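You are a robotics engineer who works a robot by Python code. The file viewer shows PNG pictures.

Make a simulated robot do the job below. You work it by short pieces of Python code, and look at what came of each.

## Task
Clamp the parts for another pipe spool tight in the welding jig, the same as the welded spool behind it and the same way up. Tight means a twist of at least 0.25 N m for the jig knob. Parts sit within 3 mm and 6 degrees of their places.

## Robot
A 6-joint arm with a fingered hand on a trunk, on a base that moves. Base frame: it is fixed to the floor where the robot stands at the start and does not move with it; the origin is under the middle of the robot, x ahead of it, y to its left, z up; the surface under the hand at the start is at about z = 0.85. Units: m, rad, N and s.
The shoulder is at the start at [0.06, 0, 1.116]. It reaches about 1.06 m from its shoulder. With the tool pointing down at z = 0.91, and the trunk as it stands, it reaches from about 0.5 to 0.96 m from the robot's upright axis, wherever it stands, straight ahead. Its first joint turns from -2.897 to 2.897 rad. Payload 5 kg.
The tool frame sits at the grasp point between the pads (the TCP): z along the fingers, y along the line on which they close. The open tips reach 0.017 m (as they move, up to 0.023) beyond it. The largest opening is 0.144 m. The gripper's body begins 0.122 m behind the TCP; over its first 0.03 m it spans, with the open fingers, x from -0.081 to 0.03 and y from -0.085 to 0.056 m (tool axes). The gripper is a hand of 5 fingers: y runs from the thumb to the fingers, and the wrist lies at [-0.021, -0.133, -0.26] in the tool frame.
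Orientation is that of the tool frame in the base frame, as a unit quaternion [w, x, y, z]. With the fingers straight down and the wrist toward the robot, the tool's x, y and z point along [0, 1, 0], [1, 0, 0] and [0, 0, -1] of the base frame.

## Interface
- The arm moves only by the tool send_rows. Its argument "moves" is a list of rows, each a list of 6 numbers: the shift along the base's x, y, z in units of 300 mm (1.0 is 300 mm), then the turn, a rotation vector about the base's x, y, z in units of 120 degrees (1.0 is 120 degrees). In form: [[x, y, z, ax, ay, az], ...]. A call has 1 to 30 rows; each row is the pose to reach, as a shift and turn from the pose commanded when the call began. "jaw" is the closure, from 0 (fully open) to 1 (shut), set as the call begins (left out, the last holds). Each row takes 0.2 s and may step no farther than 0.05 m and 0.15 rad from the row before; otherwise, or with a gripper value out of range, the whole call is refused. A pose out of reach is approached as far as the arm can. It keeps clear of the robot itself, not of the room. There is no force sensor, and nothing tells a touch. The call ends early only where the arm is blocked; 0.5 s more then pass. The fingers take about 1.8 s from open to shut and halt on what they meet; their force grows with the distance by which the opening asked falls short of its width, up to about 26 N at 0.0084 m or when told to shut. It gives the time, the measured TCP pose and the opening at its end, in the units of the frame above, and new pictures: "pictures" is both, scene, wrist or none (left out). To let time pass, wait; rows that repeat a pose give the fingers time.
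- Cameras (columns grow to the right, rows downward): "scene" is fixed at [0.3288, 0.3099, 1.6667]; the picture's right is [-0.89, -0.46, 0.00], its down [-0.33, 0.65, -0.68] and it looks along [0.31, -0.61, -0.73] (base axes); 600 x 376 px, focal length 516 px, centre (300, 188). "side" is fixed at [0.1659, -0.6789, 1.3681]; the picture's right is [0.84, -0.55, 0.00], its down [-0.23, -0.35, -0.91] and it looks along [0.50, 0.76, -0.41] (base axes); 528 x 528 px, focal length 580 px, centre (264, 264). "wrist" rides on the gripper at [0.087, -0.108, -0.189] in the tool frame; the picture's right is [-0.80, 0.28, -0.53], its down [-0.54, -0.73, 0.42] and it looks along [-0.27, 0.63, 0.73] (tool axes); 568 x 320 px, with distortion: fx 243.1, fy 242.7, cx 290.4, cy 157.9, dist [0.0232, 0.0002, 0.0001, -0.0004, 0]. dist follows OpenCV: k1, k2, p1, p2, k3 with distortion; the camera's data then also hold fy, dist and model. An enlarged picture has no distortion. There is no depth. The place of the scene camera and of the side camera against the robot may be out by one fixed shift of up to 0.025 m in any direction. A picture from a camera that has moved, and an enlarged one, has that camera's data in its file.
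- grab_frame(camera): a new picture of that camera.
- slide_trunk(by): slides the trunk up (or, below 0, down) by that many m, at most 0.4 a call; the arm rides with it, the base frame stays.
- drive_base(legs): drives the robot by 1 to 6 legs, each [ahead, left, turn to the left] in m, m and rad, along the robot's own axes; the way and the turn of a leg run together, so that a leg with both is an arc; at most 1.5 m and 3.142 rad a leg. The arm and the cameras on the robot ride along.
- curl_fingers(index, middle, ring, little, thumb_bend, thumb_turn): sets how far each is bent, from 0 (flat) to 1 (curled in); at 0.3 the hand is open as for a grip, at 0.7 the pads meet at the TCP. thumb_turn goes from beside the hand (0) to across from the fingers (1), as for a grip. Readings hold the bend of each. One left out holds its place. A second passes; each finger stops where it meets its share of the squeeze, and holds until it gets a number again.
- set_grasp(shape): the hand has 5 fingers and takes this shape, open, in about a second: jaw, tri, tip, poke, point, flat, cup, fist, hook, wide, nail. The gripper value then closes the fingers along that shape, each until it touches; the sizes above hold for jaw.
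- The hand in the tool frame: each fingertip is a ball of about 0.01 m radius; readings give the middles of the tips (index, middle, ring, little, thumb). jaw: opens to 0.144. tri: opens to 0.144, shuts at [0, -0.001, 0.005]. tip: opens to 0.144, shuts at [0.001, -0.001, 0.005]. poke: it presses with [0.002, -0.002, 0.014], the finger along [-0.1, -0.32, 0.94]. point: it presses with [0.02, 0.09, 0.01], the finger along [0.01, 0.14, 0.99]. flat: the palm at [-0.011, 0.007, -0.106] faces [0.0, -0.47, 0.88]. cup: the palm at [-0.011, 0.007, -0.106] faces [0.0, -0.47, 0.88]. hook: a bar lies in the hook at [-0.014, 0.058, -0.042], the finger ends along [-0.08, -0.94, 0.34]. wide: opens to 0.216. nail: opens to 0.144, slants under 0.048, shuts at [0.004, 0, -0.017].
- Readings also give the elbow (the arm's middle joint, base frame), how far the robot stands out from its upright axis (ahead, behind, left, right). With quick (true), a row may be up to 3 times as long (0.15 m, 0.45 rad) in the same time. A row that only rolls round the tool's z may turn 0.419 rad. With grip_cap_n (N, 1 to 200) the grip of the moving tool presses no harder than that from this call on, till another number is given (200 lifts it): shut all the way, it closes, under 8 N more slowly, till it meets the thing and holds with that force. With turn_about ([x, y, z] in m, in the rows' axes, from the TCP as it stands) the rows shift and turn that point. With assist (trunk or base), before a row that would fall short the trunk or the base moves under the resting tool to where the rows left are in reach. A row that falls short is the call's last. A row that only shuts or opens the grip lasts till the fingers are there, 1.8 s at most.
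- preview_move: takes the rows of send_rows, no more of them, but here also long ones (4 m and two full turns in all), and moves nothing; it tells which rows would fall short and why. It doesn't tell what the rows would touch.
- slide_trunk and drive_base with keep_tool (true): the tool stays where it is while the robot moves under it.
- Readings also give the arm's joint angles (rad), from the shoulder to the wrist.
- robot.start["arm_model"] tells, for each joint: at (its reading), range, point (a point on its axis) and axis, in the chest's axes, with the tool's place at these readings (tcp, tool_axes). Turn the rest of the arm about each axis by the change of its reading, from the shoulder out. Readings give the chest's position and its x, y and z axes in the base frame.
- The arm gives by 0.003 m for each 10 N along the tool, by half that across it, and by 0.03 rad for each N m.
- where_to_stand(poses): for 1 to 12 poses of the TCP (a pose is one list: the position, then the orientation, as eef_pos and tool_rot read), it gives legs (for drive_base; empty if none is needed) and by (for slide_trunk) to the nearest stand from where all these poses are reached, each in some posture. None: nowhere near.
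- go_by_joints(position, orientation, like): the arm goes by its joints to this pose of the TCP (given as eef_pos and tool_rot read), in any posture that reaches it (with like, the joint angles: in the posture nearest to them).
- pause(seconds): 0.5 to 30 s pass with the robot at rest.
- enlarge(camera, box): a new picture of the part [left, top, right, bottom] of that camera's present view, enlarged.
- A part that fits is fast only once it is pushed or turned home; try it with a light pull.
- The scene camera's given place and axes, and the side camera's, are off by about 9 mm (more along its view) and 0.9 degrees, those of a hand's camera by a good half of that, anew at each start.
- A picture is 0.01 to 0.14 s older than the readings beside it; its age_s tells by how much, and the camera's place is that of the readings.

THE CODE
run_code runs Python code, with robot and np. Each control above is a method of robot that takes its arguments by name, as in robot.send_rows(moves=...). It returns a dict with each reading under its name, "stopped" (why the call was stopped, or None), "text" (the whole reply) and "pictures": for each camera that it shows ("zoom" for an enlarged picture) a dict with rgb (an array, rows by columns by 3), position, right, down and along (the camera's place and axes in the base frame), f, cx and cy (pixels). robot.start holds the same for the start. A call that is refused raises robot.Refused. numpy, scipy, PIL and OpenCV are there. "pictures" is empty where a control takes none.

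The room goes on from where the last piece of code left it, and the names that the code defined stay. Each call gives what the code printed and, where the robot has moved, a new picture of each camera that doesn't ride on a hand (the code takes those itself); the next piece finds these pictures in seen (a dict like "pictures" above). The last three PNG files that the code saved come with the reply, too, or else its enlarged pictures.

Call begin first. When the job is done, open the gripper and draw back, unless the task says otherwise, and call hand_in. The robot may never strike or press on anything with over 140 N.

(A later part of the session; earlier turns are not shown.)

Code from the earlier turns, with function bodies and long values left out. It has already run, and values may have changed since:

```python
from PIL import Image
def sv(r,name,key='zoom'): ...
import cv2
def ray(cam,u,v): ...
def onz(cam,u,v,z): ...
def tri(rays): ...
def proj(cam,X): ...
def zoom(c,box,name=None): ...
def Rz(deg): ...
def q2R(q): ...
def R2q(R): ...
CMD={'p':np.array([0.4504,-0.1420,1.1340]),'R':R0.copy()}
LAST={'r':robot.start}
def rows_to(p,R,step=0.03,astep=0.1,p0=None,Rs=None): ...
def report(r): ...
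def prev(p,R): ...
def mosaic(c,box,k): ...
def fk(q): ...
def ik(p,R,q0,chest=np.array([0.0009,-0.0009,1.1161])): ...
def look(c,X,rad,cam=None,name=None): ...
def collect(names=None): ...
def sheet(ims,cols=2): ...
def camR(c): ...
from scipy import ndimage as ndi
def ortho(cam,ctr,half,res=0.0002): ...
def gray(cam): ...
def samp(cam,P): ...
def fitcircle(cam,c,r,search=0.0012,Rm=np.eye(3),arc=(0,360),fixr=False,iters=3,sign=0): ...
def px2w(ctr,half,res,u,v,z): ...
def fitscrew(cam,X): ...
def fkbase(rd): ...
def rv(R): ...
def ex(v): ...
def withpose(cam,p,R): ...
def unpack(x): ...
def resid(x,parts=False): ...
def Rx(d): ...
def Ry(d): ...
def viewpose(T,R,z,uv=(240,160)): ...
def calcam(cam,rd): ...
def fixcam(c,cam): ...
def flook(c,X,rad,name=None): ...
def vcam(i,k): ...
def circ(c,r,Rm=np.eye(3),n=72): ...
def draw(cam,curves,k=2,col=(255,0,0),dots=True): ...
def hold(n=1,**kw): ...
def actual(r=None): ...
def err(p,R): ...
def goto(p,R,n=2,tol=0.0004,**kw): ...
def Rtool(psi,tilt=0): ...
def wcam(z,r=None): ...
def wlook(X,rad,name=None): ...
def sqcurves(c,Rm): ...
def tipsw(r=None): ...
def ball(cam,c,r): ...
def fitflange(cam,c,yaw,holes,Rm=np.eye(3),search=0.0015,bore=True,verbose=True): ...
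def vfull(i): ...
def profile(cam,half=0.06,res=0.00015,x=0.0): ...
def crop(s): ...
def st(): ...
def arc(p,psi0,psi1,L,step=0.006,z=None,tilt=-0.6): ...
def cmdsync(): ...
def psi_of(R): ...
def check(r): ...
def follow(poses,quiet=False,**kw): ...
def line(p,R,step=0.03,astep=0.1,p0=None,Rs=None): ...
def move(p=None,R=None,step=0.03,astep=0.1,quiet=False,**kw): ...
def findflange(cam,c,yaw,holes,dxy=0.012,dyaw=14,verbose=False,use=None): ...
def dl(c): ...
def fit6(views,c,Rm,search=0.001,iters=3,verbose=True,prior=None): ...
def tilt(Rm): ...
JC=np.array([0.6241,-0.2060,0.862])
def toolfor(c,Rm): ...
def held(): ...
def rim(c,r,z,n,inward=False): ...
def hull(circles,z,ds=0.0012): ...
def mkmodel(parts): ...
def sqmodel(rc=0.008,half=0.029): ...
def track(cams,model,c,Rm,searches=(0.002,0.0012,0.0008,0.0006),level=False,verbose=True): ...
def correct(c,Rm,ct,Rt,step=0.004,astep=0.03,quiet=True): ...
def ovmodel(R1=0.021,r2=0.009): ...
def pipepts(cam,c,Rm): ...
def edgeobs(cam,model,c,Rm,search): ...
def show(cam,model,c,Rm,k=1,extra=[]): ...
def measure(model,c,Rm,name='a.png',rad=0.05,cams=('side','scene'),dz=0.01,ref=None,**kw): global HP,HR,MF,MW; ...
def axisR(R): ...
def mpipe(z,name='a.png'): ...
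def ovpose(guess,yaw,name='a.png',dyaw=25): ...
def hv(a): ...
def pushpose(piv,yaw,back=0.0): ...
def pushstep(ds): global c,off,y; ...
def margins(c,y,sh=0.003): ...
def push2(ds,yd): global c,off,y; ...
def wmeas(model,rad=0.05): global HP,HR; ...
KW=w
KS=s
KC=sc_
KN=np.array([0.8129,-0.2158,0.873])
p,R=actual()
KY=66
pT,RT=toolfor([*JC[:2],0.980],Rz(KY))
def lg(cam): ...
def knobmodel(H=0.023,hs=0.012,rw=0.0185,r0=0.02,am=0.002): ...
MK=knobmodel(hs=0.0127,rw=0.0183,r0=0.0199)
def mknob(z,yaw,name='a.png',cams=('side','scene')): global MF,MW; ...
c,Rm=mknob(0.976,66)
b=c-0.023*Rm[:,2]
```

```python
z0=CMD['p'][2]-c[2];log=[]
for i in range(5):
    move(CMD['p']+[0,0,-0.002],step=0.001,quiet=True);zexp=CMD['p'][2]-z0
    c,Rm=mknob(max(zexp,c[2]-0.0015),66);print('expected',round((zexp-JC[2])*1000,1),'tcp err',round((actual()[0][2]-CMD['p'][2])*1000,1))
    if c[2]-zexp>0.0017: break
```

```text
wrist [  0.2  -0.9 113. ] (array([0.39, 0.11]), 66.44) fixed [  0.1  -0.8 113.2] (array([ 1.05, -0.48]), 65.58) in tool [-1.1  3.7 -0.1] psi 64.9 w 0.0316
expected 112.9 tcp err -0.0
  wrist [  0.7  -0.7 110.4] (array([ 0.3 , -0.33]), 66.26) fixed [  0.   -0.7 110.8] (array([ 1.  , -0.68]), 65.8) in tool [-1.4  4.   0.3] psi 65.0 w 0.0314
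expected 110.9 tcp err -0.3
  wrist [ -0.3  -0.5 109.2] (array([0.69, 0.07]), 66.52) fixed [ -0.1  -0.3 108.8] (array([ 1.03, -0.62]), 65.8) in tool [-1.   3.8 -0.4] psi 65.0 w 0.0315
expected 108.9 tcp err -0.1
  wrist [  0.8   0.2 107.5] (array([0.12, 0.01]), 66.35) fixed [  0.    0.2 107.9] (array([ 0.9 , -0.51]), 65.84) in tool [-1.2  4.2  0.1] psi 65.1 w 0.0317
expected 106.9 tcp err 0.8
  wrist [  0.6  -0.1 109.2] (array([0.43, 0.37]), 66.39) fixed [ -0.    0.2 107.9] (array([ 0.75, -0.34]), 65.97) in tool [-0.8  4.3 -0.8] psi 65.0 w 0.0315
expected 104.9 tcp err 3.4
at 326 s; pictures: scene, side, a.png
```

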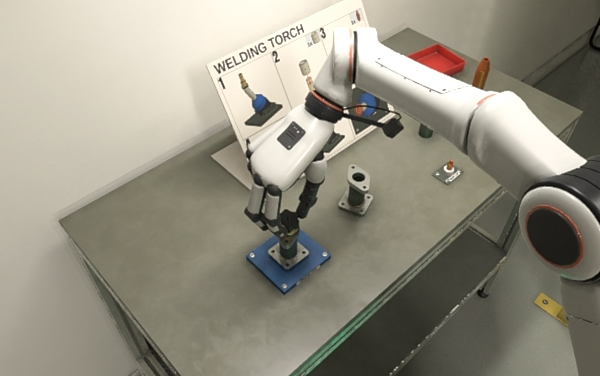

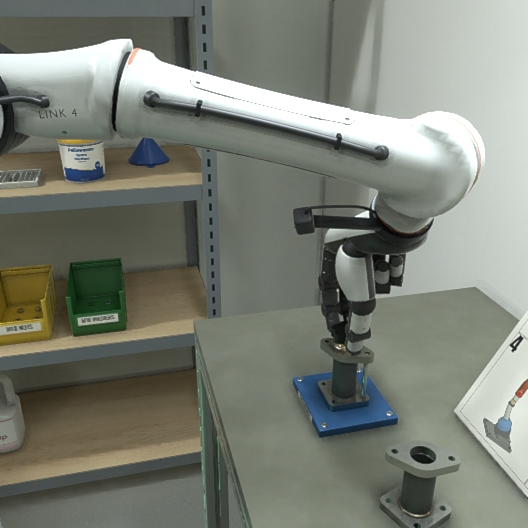

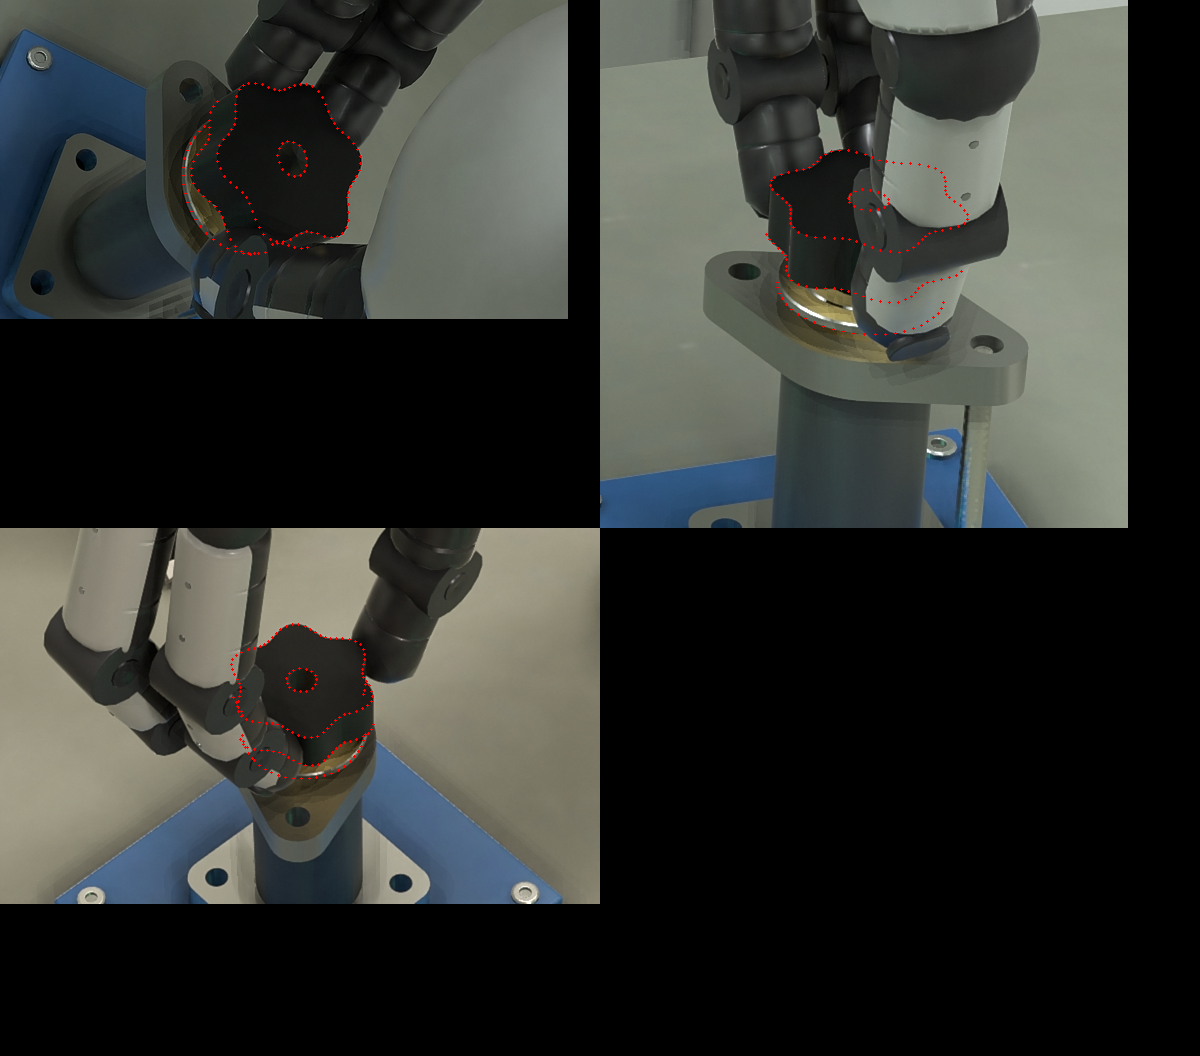

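```python
HK=np.array([-0.001,0.0039,-0.0002]);print(CMD['R'].T@(np.r_[JC[:2],CMD['p'][2]]-CMD['p']),np.degrees(rv(Rtool(psi_of(CMD['R']),0).T@CMD['R'])))
TL=Rtool(psi_of(CMD['R']),0).T@CMD['R']; TL=ex(np.r_[rv(TL)[:2],0])
def kpose(ps,ztop):
    R=Rtool(ps,0)@TL;return np.r_[JC[:2],ztop]-R@HK,R
def turn(ps0,ps1,z0,z1,deg=6,quiet=True):
    n=int(np.ceil(abs(ps1-ps0)/deg));return follow([kpose(ps0+(ps1-ps0)*(i+1)/n,z0+(z1-z0)*(i+1)/n) for i in range(n)],quiet=quiet)
ps=psi_of(CMD['R']);zt=0.9699;ky=66
move(*kpose(ps,zt-0.0013),step=0.001)
for i in range(3):
    turn(ps,ps-60,zt-0.0013,zt-0.0015,quiet=False);ps-=60;zt-=0.0002;ky-=60
    c,Rm=mknob(zt,ky,cams=('side','scene') if ps>-10 else ('side',))
```

```text
[-0.0002  0.0052  0.0001] [-1.032  -0.7699  0.0069]
t 326.8 pos [ 0.6212 -0.209   0.9693] err mm [-0.3  0.1  1. ] rot err deg [0.   0.18 0.08] w 0.0324 stopped None
t 329.2 pos [ 0.6205 -0.2069  0.9702] err mm [ 0.4 -1.6  2.1] rot err deg [ 0.08 -0.07 -0.07] w 0.0326 stopped None
  wrist [ -0.4  -0.4 109.6] (array([ 0.75, -1.26]), 8.44) fixed [ -0.1   0.3 107.8] (array([ 0.45, -0.23]), 8.06) in tool [-1.   3.  -1.7] psi 4.9 w 0.0326
t 331.6 pos [ 0.6236 -0.2029  0.9685] err mm [ 0.9 -0.7  0.6] rot err deg [-0.02 -0.09  0.17] w 0.0329 stopped None
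  wrist [  0.4   0.2 108.6] (array([-0.1, -1.2]), -50.09) fixed [ -1.6  -1.7 109.1] (array([0.26, 0.28]), -50.5) in tool [-1.3  3.7 -1.6] psi -55.1 w 0.0329
t 334.2 pos [ 0.6266 -0.2022  0.969 ] err mm [-0.1  0.7  1.3] rot err deg [-0.23 -0.13 -0.26] w 0.0314 stopped None
  wrist [  0.6   0.7 108.6] (array([-0.62, -0.26]), -108.77) fixed [ -2.6  -2.9 109.9] (array([1.16, 1.08]), -108.94) in tool [-1.5  4.4 -0.8] psi -115.2 w 0.0314
at 334 s; pictures: scene, side, a.png
```

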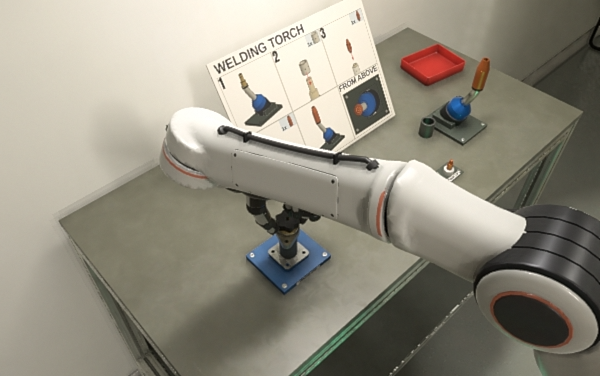

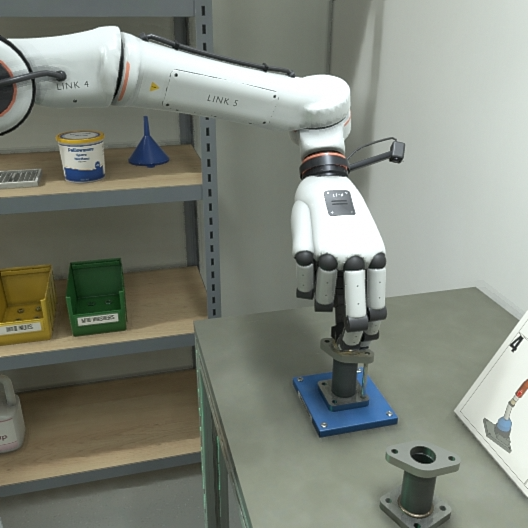

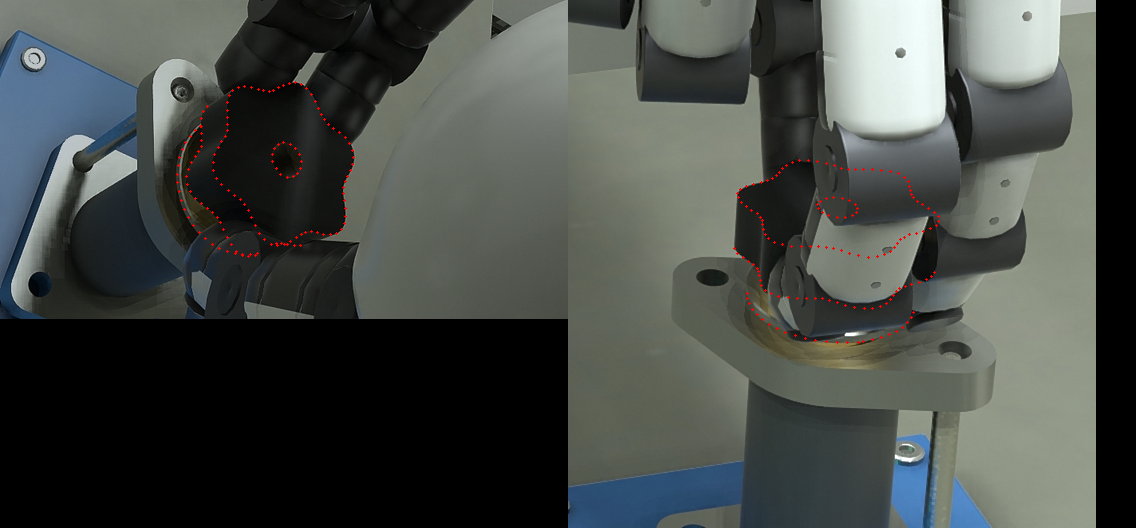

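```python
def kheight(z,yaw,name='a.png',search=True):
    c=np.r_[JC[:2],z];fx=[flook(k,c-[0,0,0.015],0.05) for k in('side','scene')]
    best=None
    for a in (np.arange(-30,30,10) if search else [0]):
        cf,Rf=track(fx,MK,c,Rz(yaw+a),searches=(0.002,0.0012,0.0006),level=True,verbose=False)
        n=sum(len(edgeobs(v,MK,cf,Rf,0.0004)[0]) for v in fx)
        if best is None or n>best[0]: best=(n,cf,Rf)
    n,cf,Rf=best;y=tilt(Rf)[1]
    print('  knob',np.round((cf-JC)*1000,2),'yaw',y,'mod60',round(y%60,1),'n',n)
    Image.fromarray(sheet([show(v,MK,cf,Rf) for v in fx])).save(name);return cf,y
move(*kpose(ps,zt),quiet=True)
r=hold(1,jaw=0.55)
turn(ps,30,zt,zt,deg=8,quiet=False);ps=30
cf,ky=kheight(zt,11)
```

```text
t 340.5 pos [ 0.6198 -0.2087  0.9702] err mm [-0.4 -1.6  1.2] rot err deg [-0.24 -0.08  0.15] w 0.0658 stopped None
  knob [ -0.21   0.23 107.5 ] yaw 10.99 mod60 11.0 n 338
at 341 s; pictures: scene, side, a.png
```

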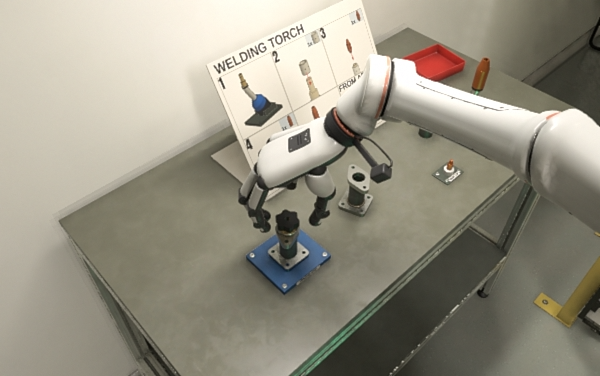

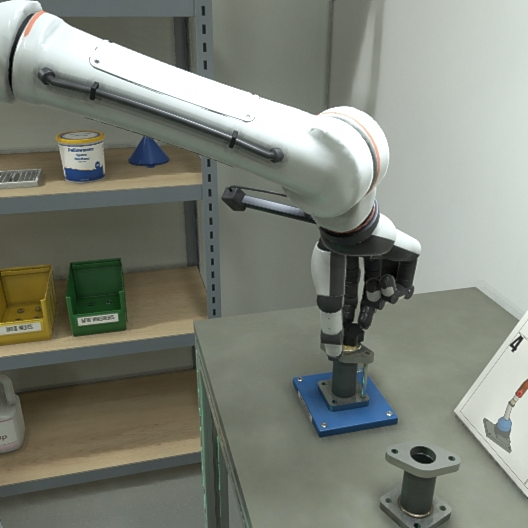

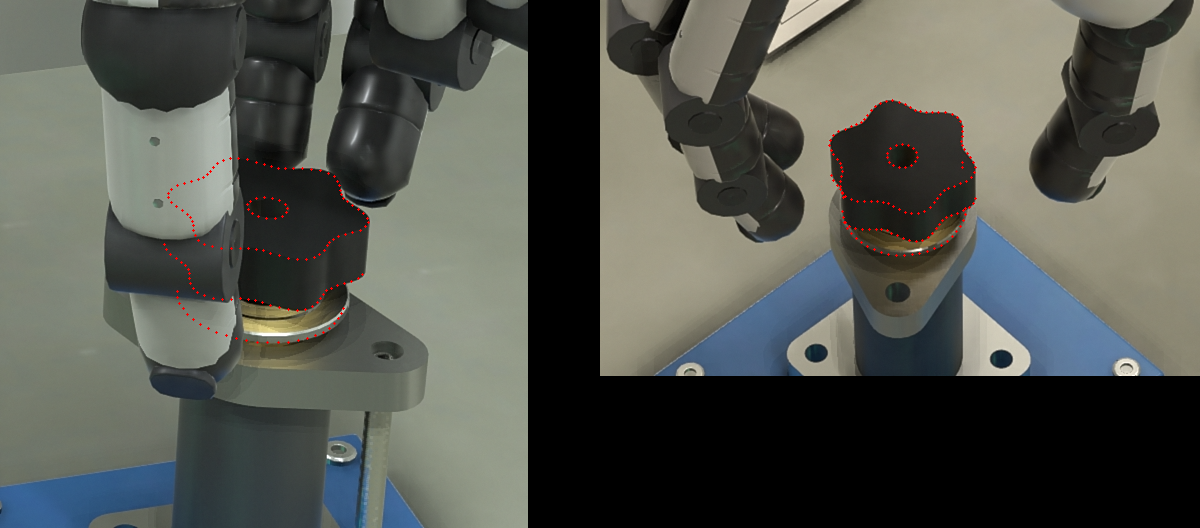

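```python
def wyaw(z,yaw):
    c=np.r_[JC[:2],z];w=wlook(c,0.04);best=None
    for a in(0,6,12,18):
        cw,Rw=track([w],MK,c,Rz(yaw+a),searches=(0.002,0.0012,0.0006),level=True,verbose=False);n=len(edgeobs(w,MK,cw,Rw,0.0004)[0])
        if best is None or n>best[0]: best=(n,cw,Rw)
    return tilt(best[2])[1],best[1],w
def stroke(cap=10,total=180,parts=1,maxlag=12,push=0.0006):
    global ps,zt,ky,cf
    st=45+(ky-45)%60; st=st-60 if st>80 else st
    turn(ps,st-1,zt,zt,deg=8);ps=st-1
    hold(1,jaw=0.70);r=hold(1,jaw=0.87,grip_cap_n=cap);w0=r['width']
    tot=min(total,ps+118)
    for i in range(parts):
        d=tot/parts;turn(ps,ps-d,zt-push,zt-push-d/360*PITCH);ps-=d;zt-=d/360*PITCH
        y,cw,w=wyaw(zt,ps+1);lag=(y-ps-1+20)%60-20;print('  psi',round(ps,1),'lag',round(lag,1),'w',w0,LAST['r']['width'],'err',np.round((actual()[0]-CMD['p'])*1000,1))
        if lag>maxlag: print('lag!');return False
    hold(1,jaw=0.55);turn(ps,30,zt,zt,deg=8);ps=30
    cf,ky=kheight(zt,y%60,search=False);zt=cf[2];return True
PITCH=0.00125;zt=cf[2]
for k in range(2):
    if not stroke(parts=2): break
```

```text
psi -20.0 lag 9.0 w 0.0321 0.0307 err [1.4 1.3 1.6]
  psi -110.0 lag 11.0 w 0.0321 0.0307 err [ 1.6 -1.7  0.6]
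  knob [ -0.15   0.27 106.91] yaw 21.97 mod60 22.0 n 331
  psi -48.5 lag 4.0 w 0.0296 0.0308 err [0.8 0.2 0.7]
  psi -118.0 lag 5.7 w 0.0296 0.0305 err [ 0.5 -1.4  0.9]
  knob [ -0.17   0.23 106.42] yaw 8.66 mod60 8.7 n 323
at 374 s; pictures: scene, side, a.png
```

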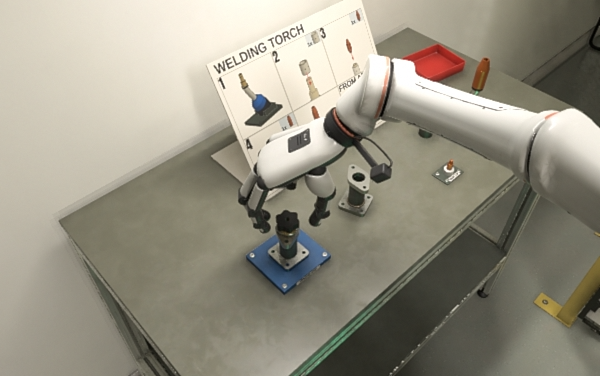

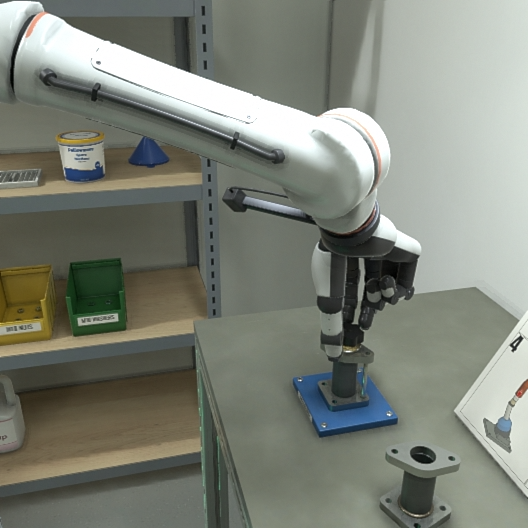

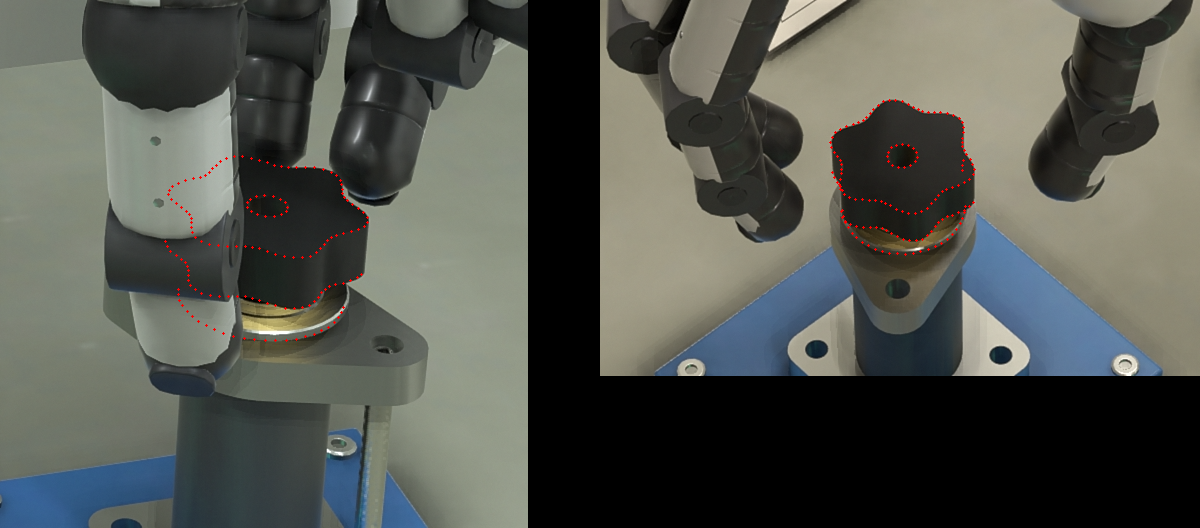

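```python
for k in range(5):
    if zt-JC[2]<0.1040: break
    if not stroke(cap=13,parts=2,maxlag=15,push=0.0): break
```

```text
psi -22.3 lag 3.7 w 0.034 0.032 err [ 1.2  0.7 -0.6]
  psi -112.3 lag 8.9 w 0.034 0.0325 err [ 2.2 -1.4  0.2]
  knob [ -0.18   0.26 105.87] yaw 17.12 mod60 17.1 n 336
  psi -13.9 lag 7.0 w 0.0343 0.0318 err [ 0.9  1.  -0.2]
  psi -103.9 lag 9.0 w 0.0343 0.0303 err [ 2.2 -0.4  0.9]
  knob [ -0.16   0.22 105.26] yaw 25.73 mod60 25.7 n 319
  psi -46.6 lag 2.6 w 0.0324 0.0322 err [-0.1  0.2 -0.6]
  psi -118.0 lag 3.8 w 0.0324 0.0315 err [0.2 0.  0. ]
  knob [ -0.19   0.26 104.79] yaw 6.31 mod60 6.3 n 300
  psi -24.7 lag 2.7 w 0.035 0.0342 err [-0.5  1.   0.2]
  psi -114.7 lag 5.1 w 0.035 0.0316 err [0.5 0.6 0.3]
  knob [ -0.18   0.26 104.17] yaw 11.24 mod60 11.2 n 336
  psi -19.8 lag 6.7 w 0.035 0.0317 err [0.3 1.3 0.1]
  psi -109.8 lag 8.7 w 0.035 0.0322 err [ 1.5 -0.6  1.3]
  knob [ -0.15   0.25 103.59] yaw 19.47 mod60 19.5 n 316
at 461 s; pictures: scene, side, a.png
```

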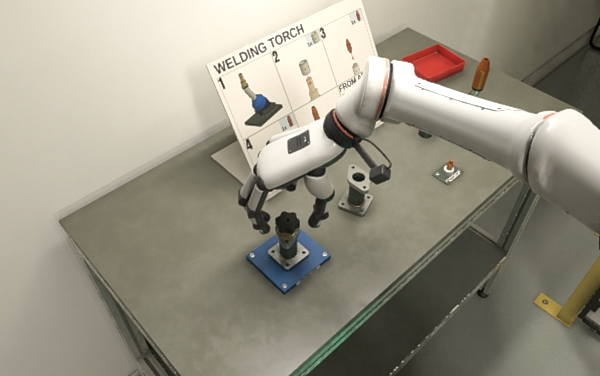

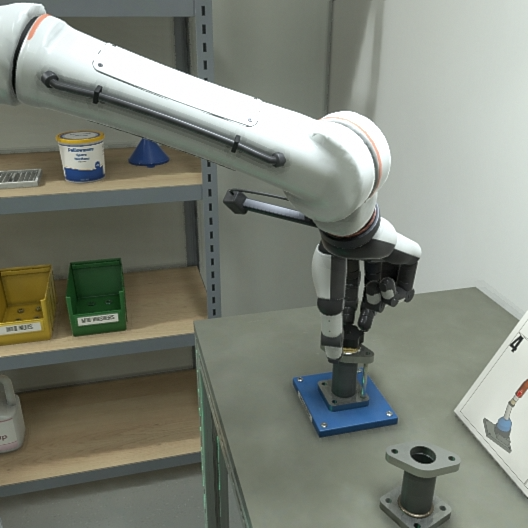

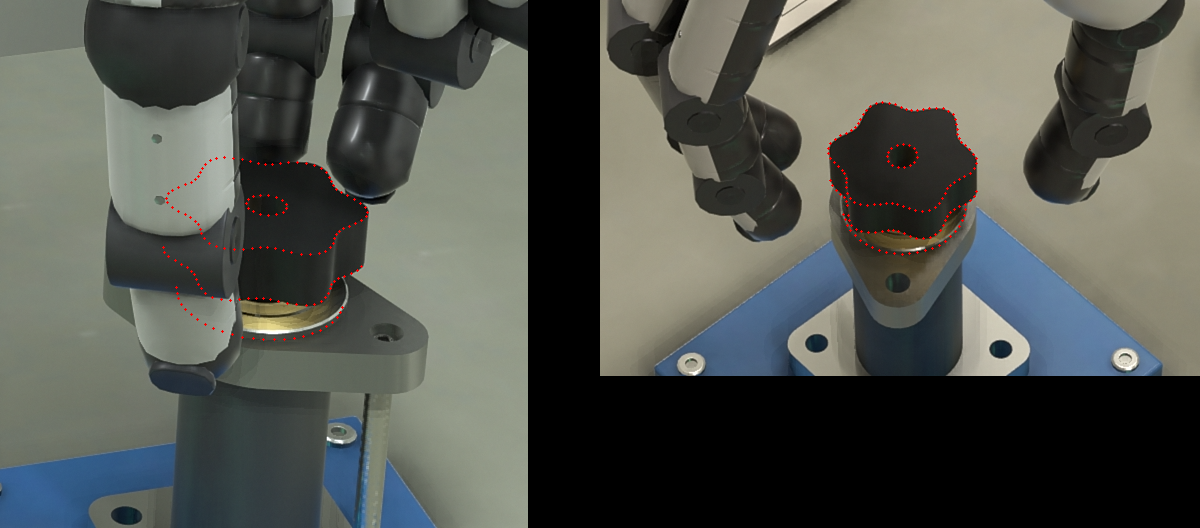

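```python
def yawerr():
    return float(np.degrees(rv(actual()[1]@CMD['R'].T))[2])
def probe(guess):
    y,cw,w=wyaw(zt,guess);y=guess+((y-guess+25)%60-25);t=np.array(LAST['r']['fingertips'])
    print('psi',round(ps,1),'knob',round(y,1),'lag',round(y-ps-1,1),'yawerr',round(yawerr(),2),'pos err',np.round((actual()[0]-CMD['p'])*1000,1),'w',LAST['r']['width'],'tips x,y',np.round(t[[0,1,4],:2].ravel()*1000,1));return y,w
st=ky+60;turn(ps,st-1,zt,zt,deg=8);ps=st-1
hold(1,jaw=0.70);r=hold(2,jaw=1.0,grip_cap_n=200);y,w=probe(ps+1)
for i in range(11):
    turn(ps,ps-15,zt,zt-0.00005,deg=4);ps-=15;zt-=0.00005
    y0=y;y,w=probe(y-15)
    if y0-y<8: break
Image.fromarray(show(w,MK,np.r_[JC[:2],zt],Rz(y),2)).save('a.png')
```

```text
psi 78.5 knob 80.3 lag 0.8 yawerr -0.19 pos err [ 0.7  0.7 -0.1] w 0.032 tips x,y [ 12.1  25.7 -12.7  25.9   0.3 -26.9]
psi 63.5 knob 68.1 lag 3.6 yawerr -0.11 pos err [1.  1.1 0.2] w 0.0313 tips x,y [ 12.3  23.7 -11.9  26.    0.3 -26.9]
psi 48.5 knob 53.2 lag 3.8 yawerr 0.11 pos err [1.1 1.4 0.5] w 0.0312 tips x,y [ 12.3  23.7 -11.9  26.    0.3 -26.9]
psi 33.5 knob 37.5 lag 3.1 yawerr 0.18 pos err [0.3 1.2 0.1] w 0.0302 tips x,y [ 12.3  23.7 -13.8  25.8   0.5 -26.1]
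psi 18.5 knob 26.3 lag 6.9 yawerr 0.31 pos err [1.2 1.2 0.4] w 0.0301 tips x,y [ 12.7  23.  -11.5  26.    1.4 -25.2]
psi 3.5 knob 11.7 lag 7.2 yawerr 0.17 pos err [ 1.2  1.5 -0.1] w 0.029 tips x,y [ 12.7  23.  -11.5  26.    1.4 -25.2]
psi -11.5 knob -4.6 lag 6.0 yawerr 0.25 pos err [ 1.8  1.4 -0.2] w 0.0293 tips x,y [ 12.7  22.8 -13.   24.7   1.  -25.2]
psi -26.5 knob -18.0 lag 7.6 yawerr 0.19 pos err [1.8 1.7 0.3] w 0.0298 tips x,y [ 12.5  22.4 -11.5  25.9   1.4 -24.1]
psi -41.5 knob -32.5 lag 8.0 yawerr -0.07 pos err [1.8 0.9 0.6] w 0.0299 tips x,y [ 11.9  23.  -11.5  25.9   1.4 -24.1]
psi -56.5 knob -47.0 lag 8.6 yawerr 0.28 pos err [2.2 0.6 1.1] w 0.0299 tips x,y [ 11.9  23.  -11.5  25.9   1.4 -24.1]
psi -71.5 knob -61.8 lag 8.7 yawerr 0.03 pos err [1.7 0.6 0.3] w 0.0297 tips x,y [ 11.9  23.  -11.5  25.9   1.4 -24.1]
psi -86.5 knob -77.5 lag 8.0 yawerr 0.27 pos err [ 2.5 -0.2  1. ] w 0.0288 tips x,y [ 12.   23.2 -11.5  25.9   1.4 -24.1]
at 479 s; pictures: scene, side, a.png
```

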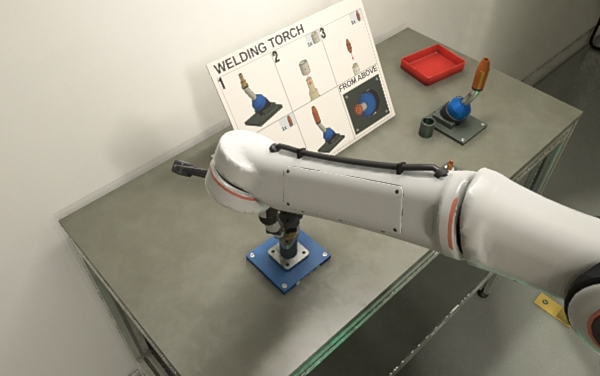

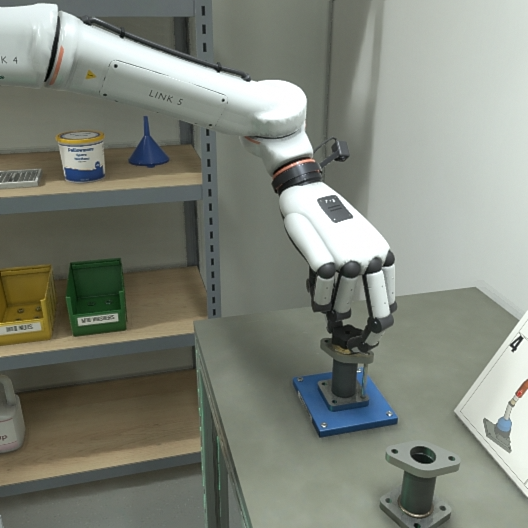

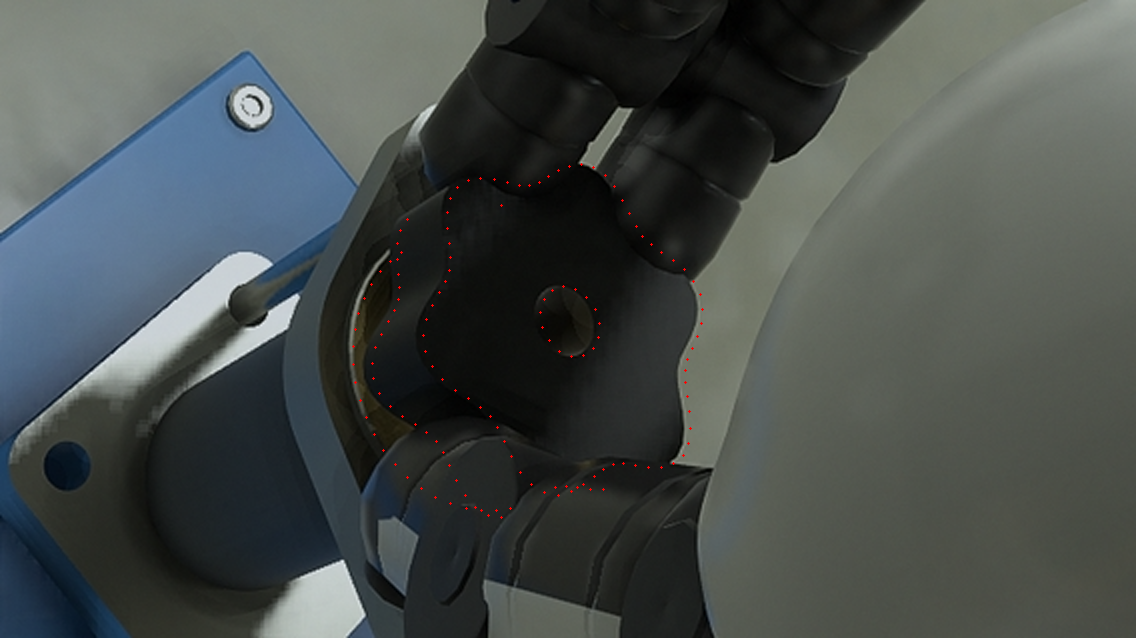

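```python
hold(1,jaw=0.55);turn(ps,45,zt,zt,deg=8);ps=45
cf,ky=kheight(zt,y%60,search=False);zt=cf[2]
s=flook('side',np.r_[JC[:2],0.945],0.04);Image.fromarray(cv2.resize(s['rgb'],None,fx=2,fy=2,interpolation=cv2.INTER_CUBIC)).save('b.png')
```

```text
knob [ -0.12   0.15 102.99] yaw 42.27 mod60 42.3 n 282
at 486 s; pictures: scene, side, a.png, b.png
```

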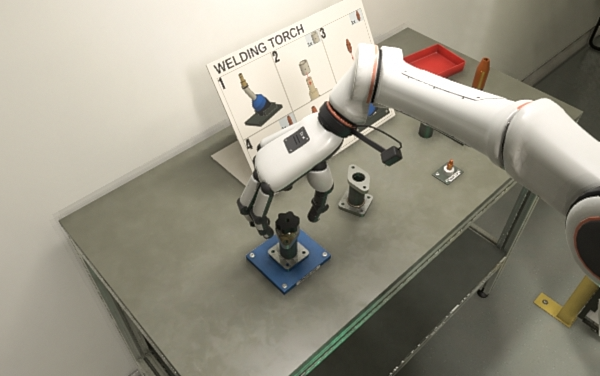

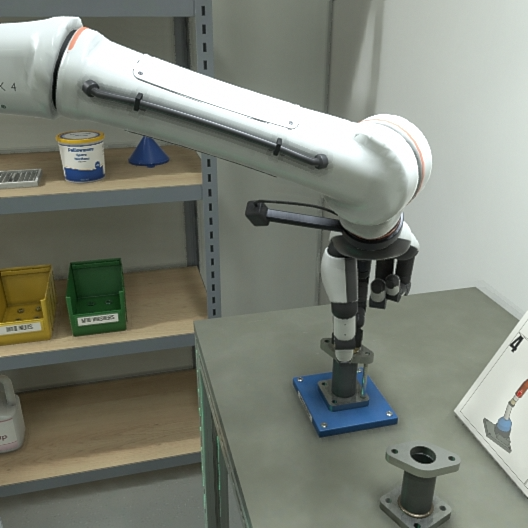

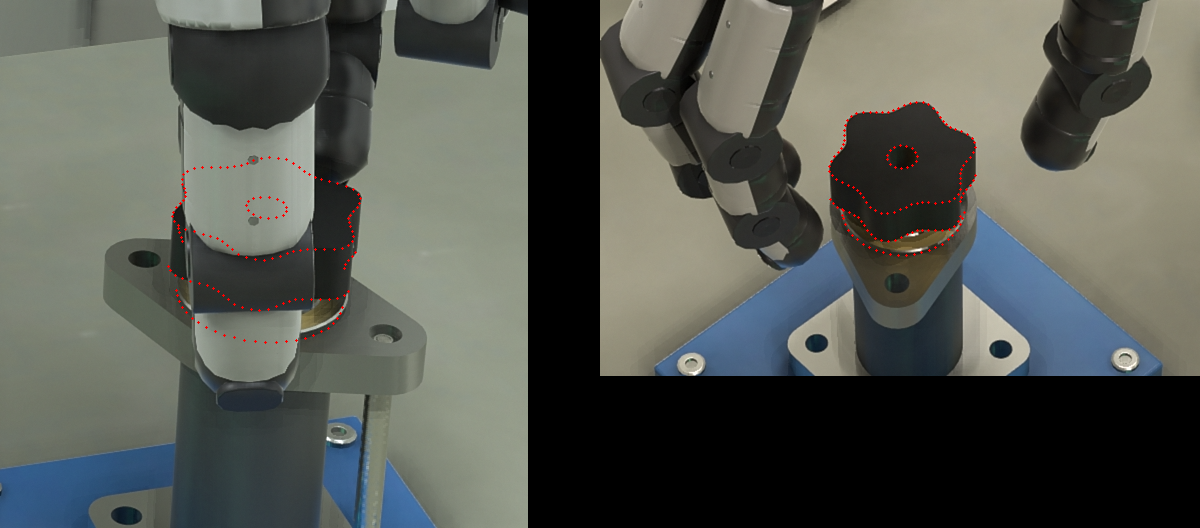

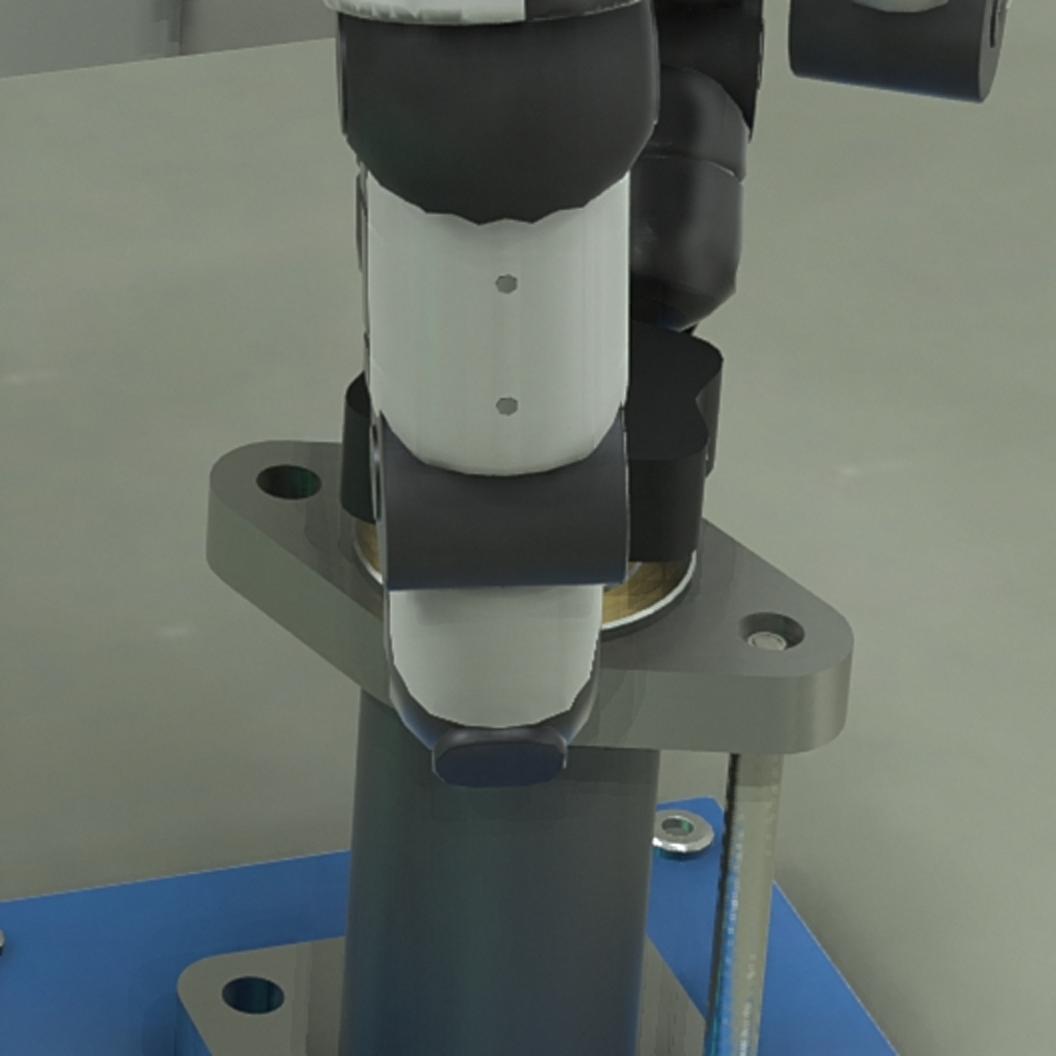

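```python
st=ky;turn(ps,st-1,zt,zt,deg=8);ps=st-1
hold(1,jaw=0.70);r=hold(2,jaw=1.0,grip_cap_n=200);y,w=probe(ps+1)
for i in range(14):
    turn(ps,ps-10,zt,zt,deg=3.4);ps-=10
    y0=y;y,w=probe(y-10)
    if y0-y<5.5: break
Image.fromarray(show(w,MK,np.r_[JC[:2],zt],Rz(y),2)).save('a.png')
```

```text
psi 41.3 knob 42.0 lag -0.3 yawerr 0.29 pos err [-0.4  0.1  0.5] w 0.0322 tips x,y [ 12.1  26.1 -12.1  26.8  -0.3 -25.2]
psi 31.3 knob 36.1 lag 3.8 yawerr 0.27 pos err [-0.4  0.8  0.5] w 0.031 tips x,y [ 12.3  24.9 -12.1  26.8  -1.5 -26.6]
psi 21.3 knob 26.0 lag 3.7 yawerr 0.18 pos err [-0.5  0.7 -0.2] w 0.0312 tips x,y [ 12.3  24.9 -12.1  26.6  -1.5 -25.3]
psi 11.3 knob 17.6 lag 5.4 yawerr 0.5 pos err [-1.1  0.9  0.2] w 0.0306 tips x,y [ 13.4  25.2 -12.1  26.6  -1.5 -25.3]
psi 1.3 knob 12.2 lag 10.0 yawerr 0.46 pos err [0.5 2.5 1.1] w 0.0305 tips x,y [ 12.7  23.  -12.1  26.6   1.5 -22.9]
at 494 s; pictures: scene, side, a.png
```

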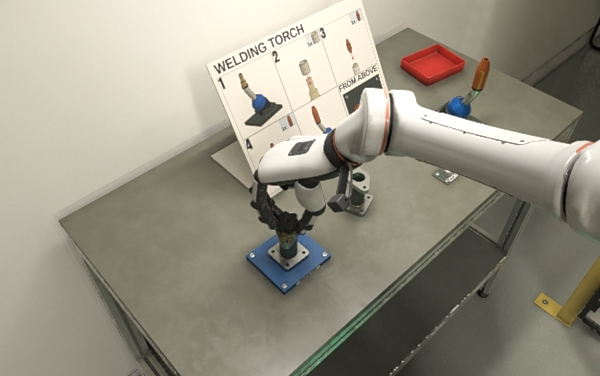

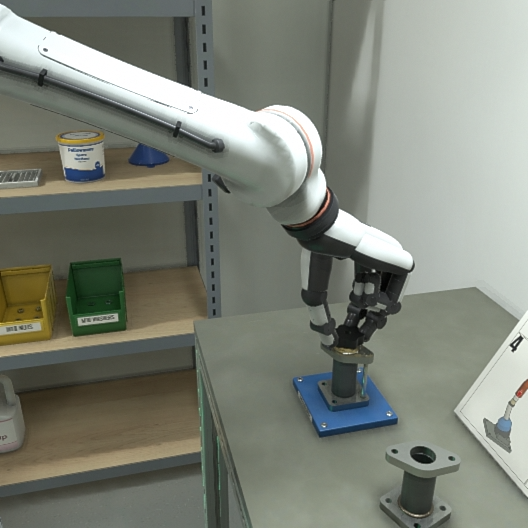

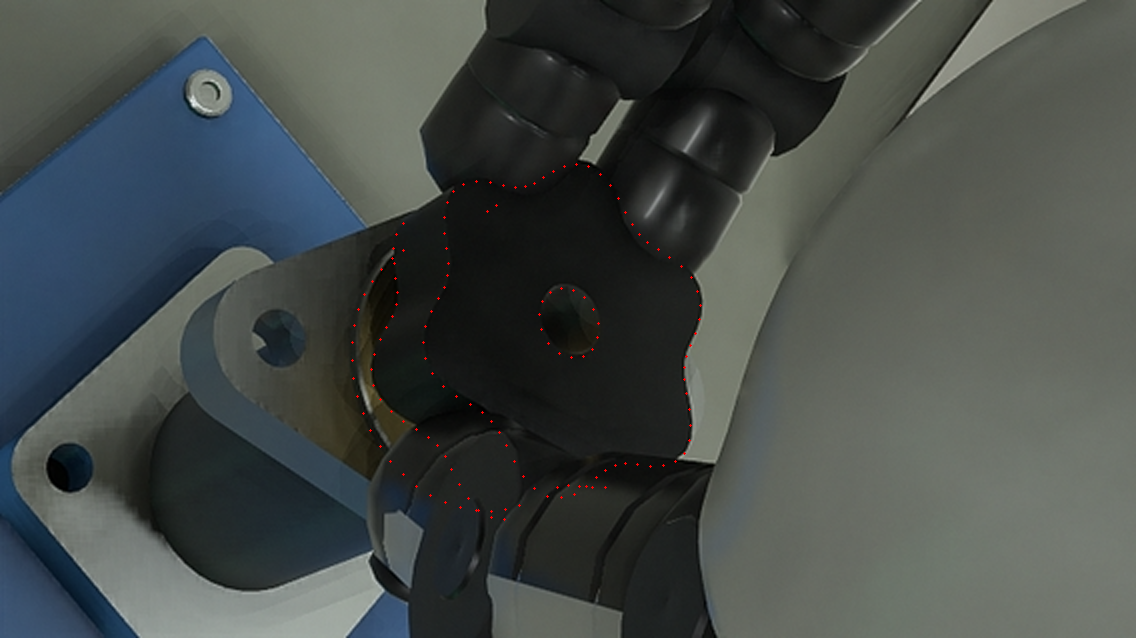

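```python
still=0
for i in range(14):
    turn(ps,ps-5,zt,zt,deg=1.7);ps-=5
    y0=y;y,w=probe(y-6)
    still=still+1 if y0-y<1.0 else 0
    if still>=3 or np.abs(actual()[0]-CMD['p']).max()>0.006: break
Image.fromarray(show(w,MK,np.r_[JC[:2],zt],Rz(y),2)).save('a.png')
```

```text
psi -3.7 knob 7.5 lag 10.2 yawerr 0.27 pos err [-0.2  2.5  1.3] w 0.0296 tips x,y [ 12.8  22.6 -12.7  27.3   1.5 -22.9]
psi -8.7 knob 3.2 lag 10.9 yawerr 0.28 pos err [0.3 1.8 0.5] w 0.0292 tips x,y [ 12.8  22.6 -12.7  27.3   0.2 -22.9]
psi -13.7 knob -0.1 lag 12.6 yawerr 0.28 pos err [0.4 2.5 0.7] w 0.0289 tips x,y [ 12.8  22.6 -12.7  27.3   0.3 -23. ]
psi -18.7 knob -4.2 lag 13.5 yawerr 0.54 pos err [1.4 2.9 1.1] w 0.0288 tips x,y [ 13.6  21.7 -12.7  27.3   0.3 -23. ]
psi -23.7 knob -8.1 lag 14.6 yawerr 0.48 pos err [1.2 2.6 1.1] w 0.0292 tips x,y [ 13.6  21.7 -12.2  27.5  -0.6 -23.3]
psi -28.7 knob -12.6 lag 15.1 yawerr 0.54 pos err [1.  3.  0.7] w 0.0292 tips x,y [ 13.6  21.7 -11.5  27.6   0.6 -22.1]
psi -33.7 knob -17.1 lag 15.7 yawerr 0.59 pos err [1.4 2.8 0.2] w 0.0288 tips x,y [ 13.6  21.7 -11.5  27.6   1.6 -21.8]
psi -38.7 knob -21.3 lag 16.4 yawerr 0.7 pos err [1.8 1.9 0.2] w 0.0287 tips x,y [ 13.6  21.7 -11.5  27.6   1.6 -21.8]
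psi -43.7 knob -25.0 lag 17.8 yawerr 0.93 pos err [1.6 3.1 0.3] w 0.0287 tips x,y [ 12.1  21.8 -11.5  27.6   0.4 -22.8]
psi -48.7 knob -30.9 lag 16.9 yawerr 1.02 pos err [3.9 2.  1.3] w 0.0287 tips x,y [ 12.1  21.8 -13.   27.5   0.4 -22.8]
psi -53.7 knob -34.9 lag 17.8 yawerr 1.01 pos err [4.8 2.  0.9] w 0.0285 tips x,y [ 12.1  21.8 -13.   27.5   0.4 -22.8]
psi -58.7 knob -38.3 lag 19.4 yawerr 1.08 pos err [4.9 1.4 1.4] w 0.0286 tips x,y [ 12.1  21.8 -13.   28.1  -1.4 -21.9]
psi -63.7 knob -42.8 lag 19.9 yawerr 1.23 pos err [4.  1.1 0.8] w 0.0288 tips x,y [ 12.1  21.8 -13.1  27.8  -1.4 -21.9]
psi -68.7 knob -46.4 lag 21.4 yawerr 1.23 pos err [4.9 1.3 0.8] w 0.0288 tips x,y [ 12.7  21.7 -11.5  27.3  -2.1 -22.3]
at 507 s; pictures: scene, side, a.png
```

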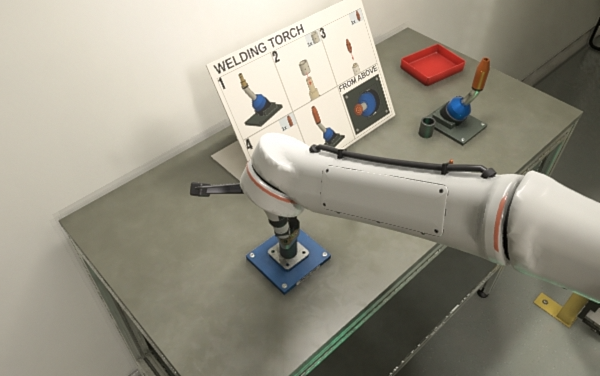

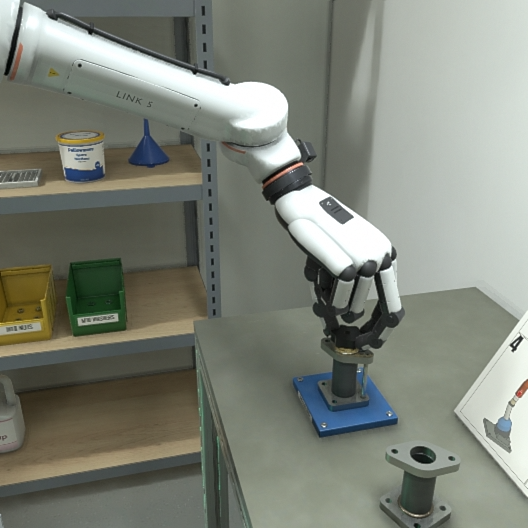

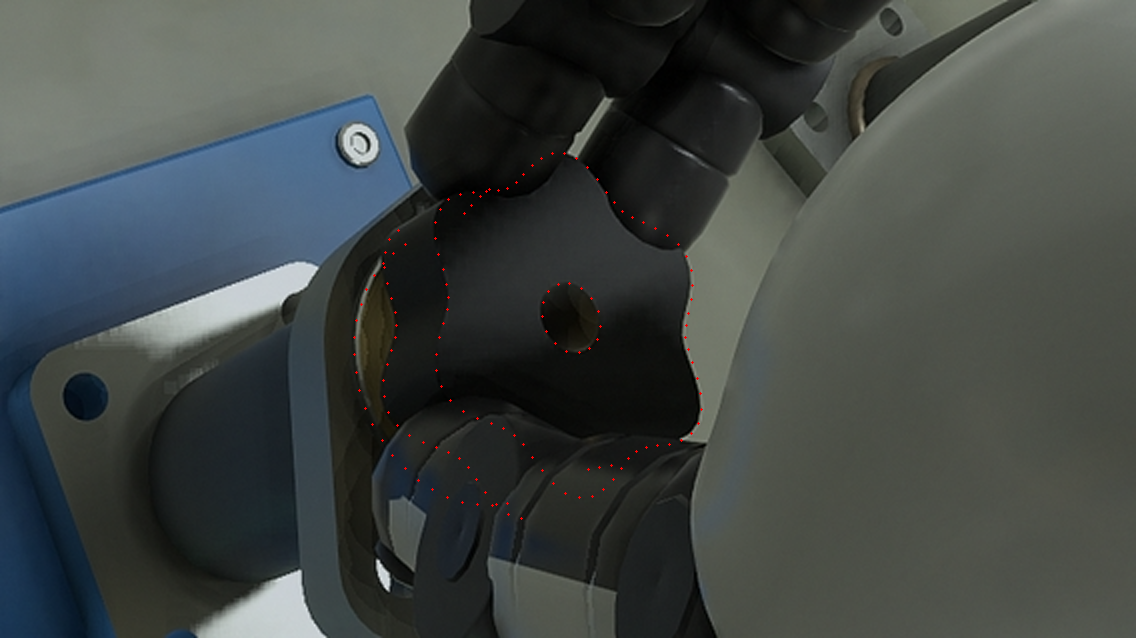

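```python
def camyaw():
    """hand pose from the jig's screws and flange seen by the wrist camera, as a check on the joint readings"""
    return actual()
pa,Ra=actual();ra=LAST['r'];wa=wlook(np.r_[JC[:2],0.90],0.08)
r=hold(3,jaw=0.55)
pb,Rb=actual();wb=wlook(np.r_[JC[:2],0.90],0.08)
d=rv(Ra@Rb.T);F=(pa-pb)/np.array([0.00015,0.00015,0.0003]);arm=np.r_[JC[:2],pa[2]]-pa
print('spring back deg',np.degrees(d),'mm',(pa-pb)*1000,'yawerr now',yawerr())
print('twist at TCP',d[2]/0.03,'from side force',np.cross(arm,F)[2],'=> knob twist',d[2]/0.03-np.cross(arm,F)[2])
y2,w=probe(y)
turn(ps,25,zt,zt,deg=8);ps=25
cf,ky=kheight(zt,y2%60,search=False)
```

```text
spring back deg [ 0.0922 -0.3025  1.0893] mm [ 4.6326  0.9489 -0.3254] yawerr now 0.14145620451944368
twist at TCP 0.6337221574677 from side force 0.13624618779256062 => knob twist 0.4974759696751394
psi -68.7 knob -45.9 lag 21.9 yawerr 0.14 pos err [0.3 0.4 1.1] w 0.0666 tips x,y [ 12.1  42.5 -12.3  41.3  -0.1 -43.6]
  knob [ -0.16   0.22 102.98] yaw 14.3 mod60 14.3 n 351
at 512 s; pictures: scene, side, a.png
```

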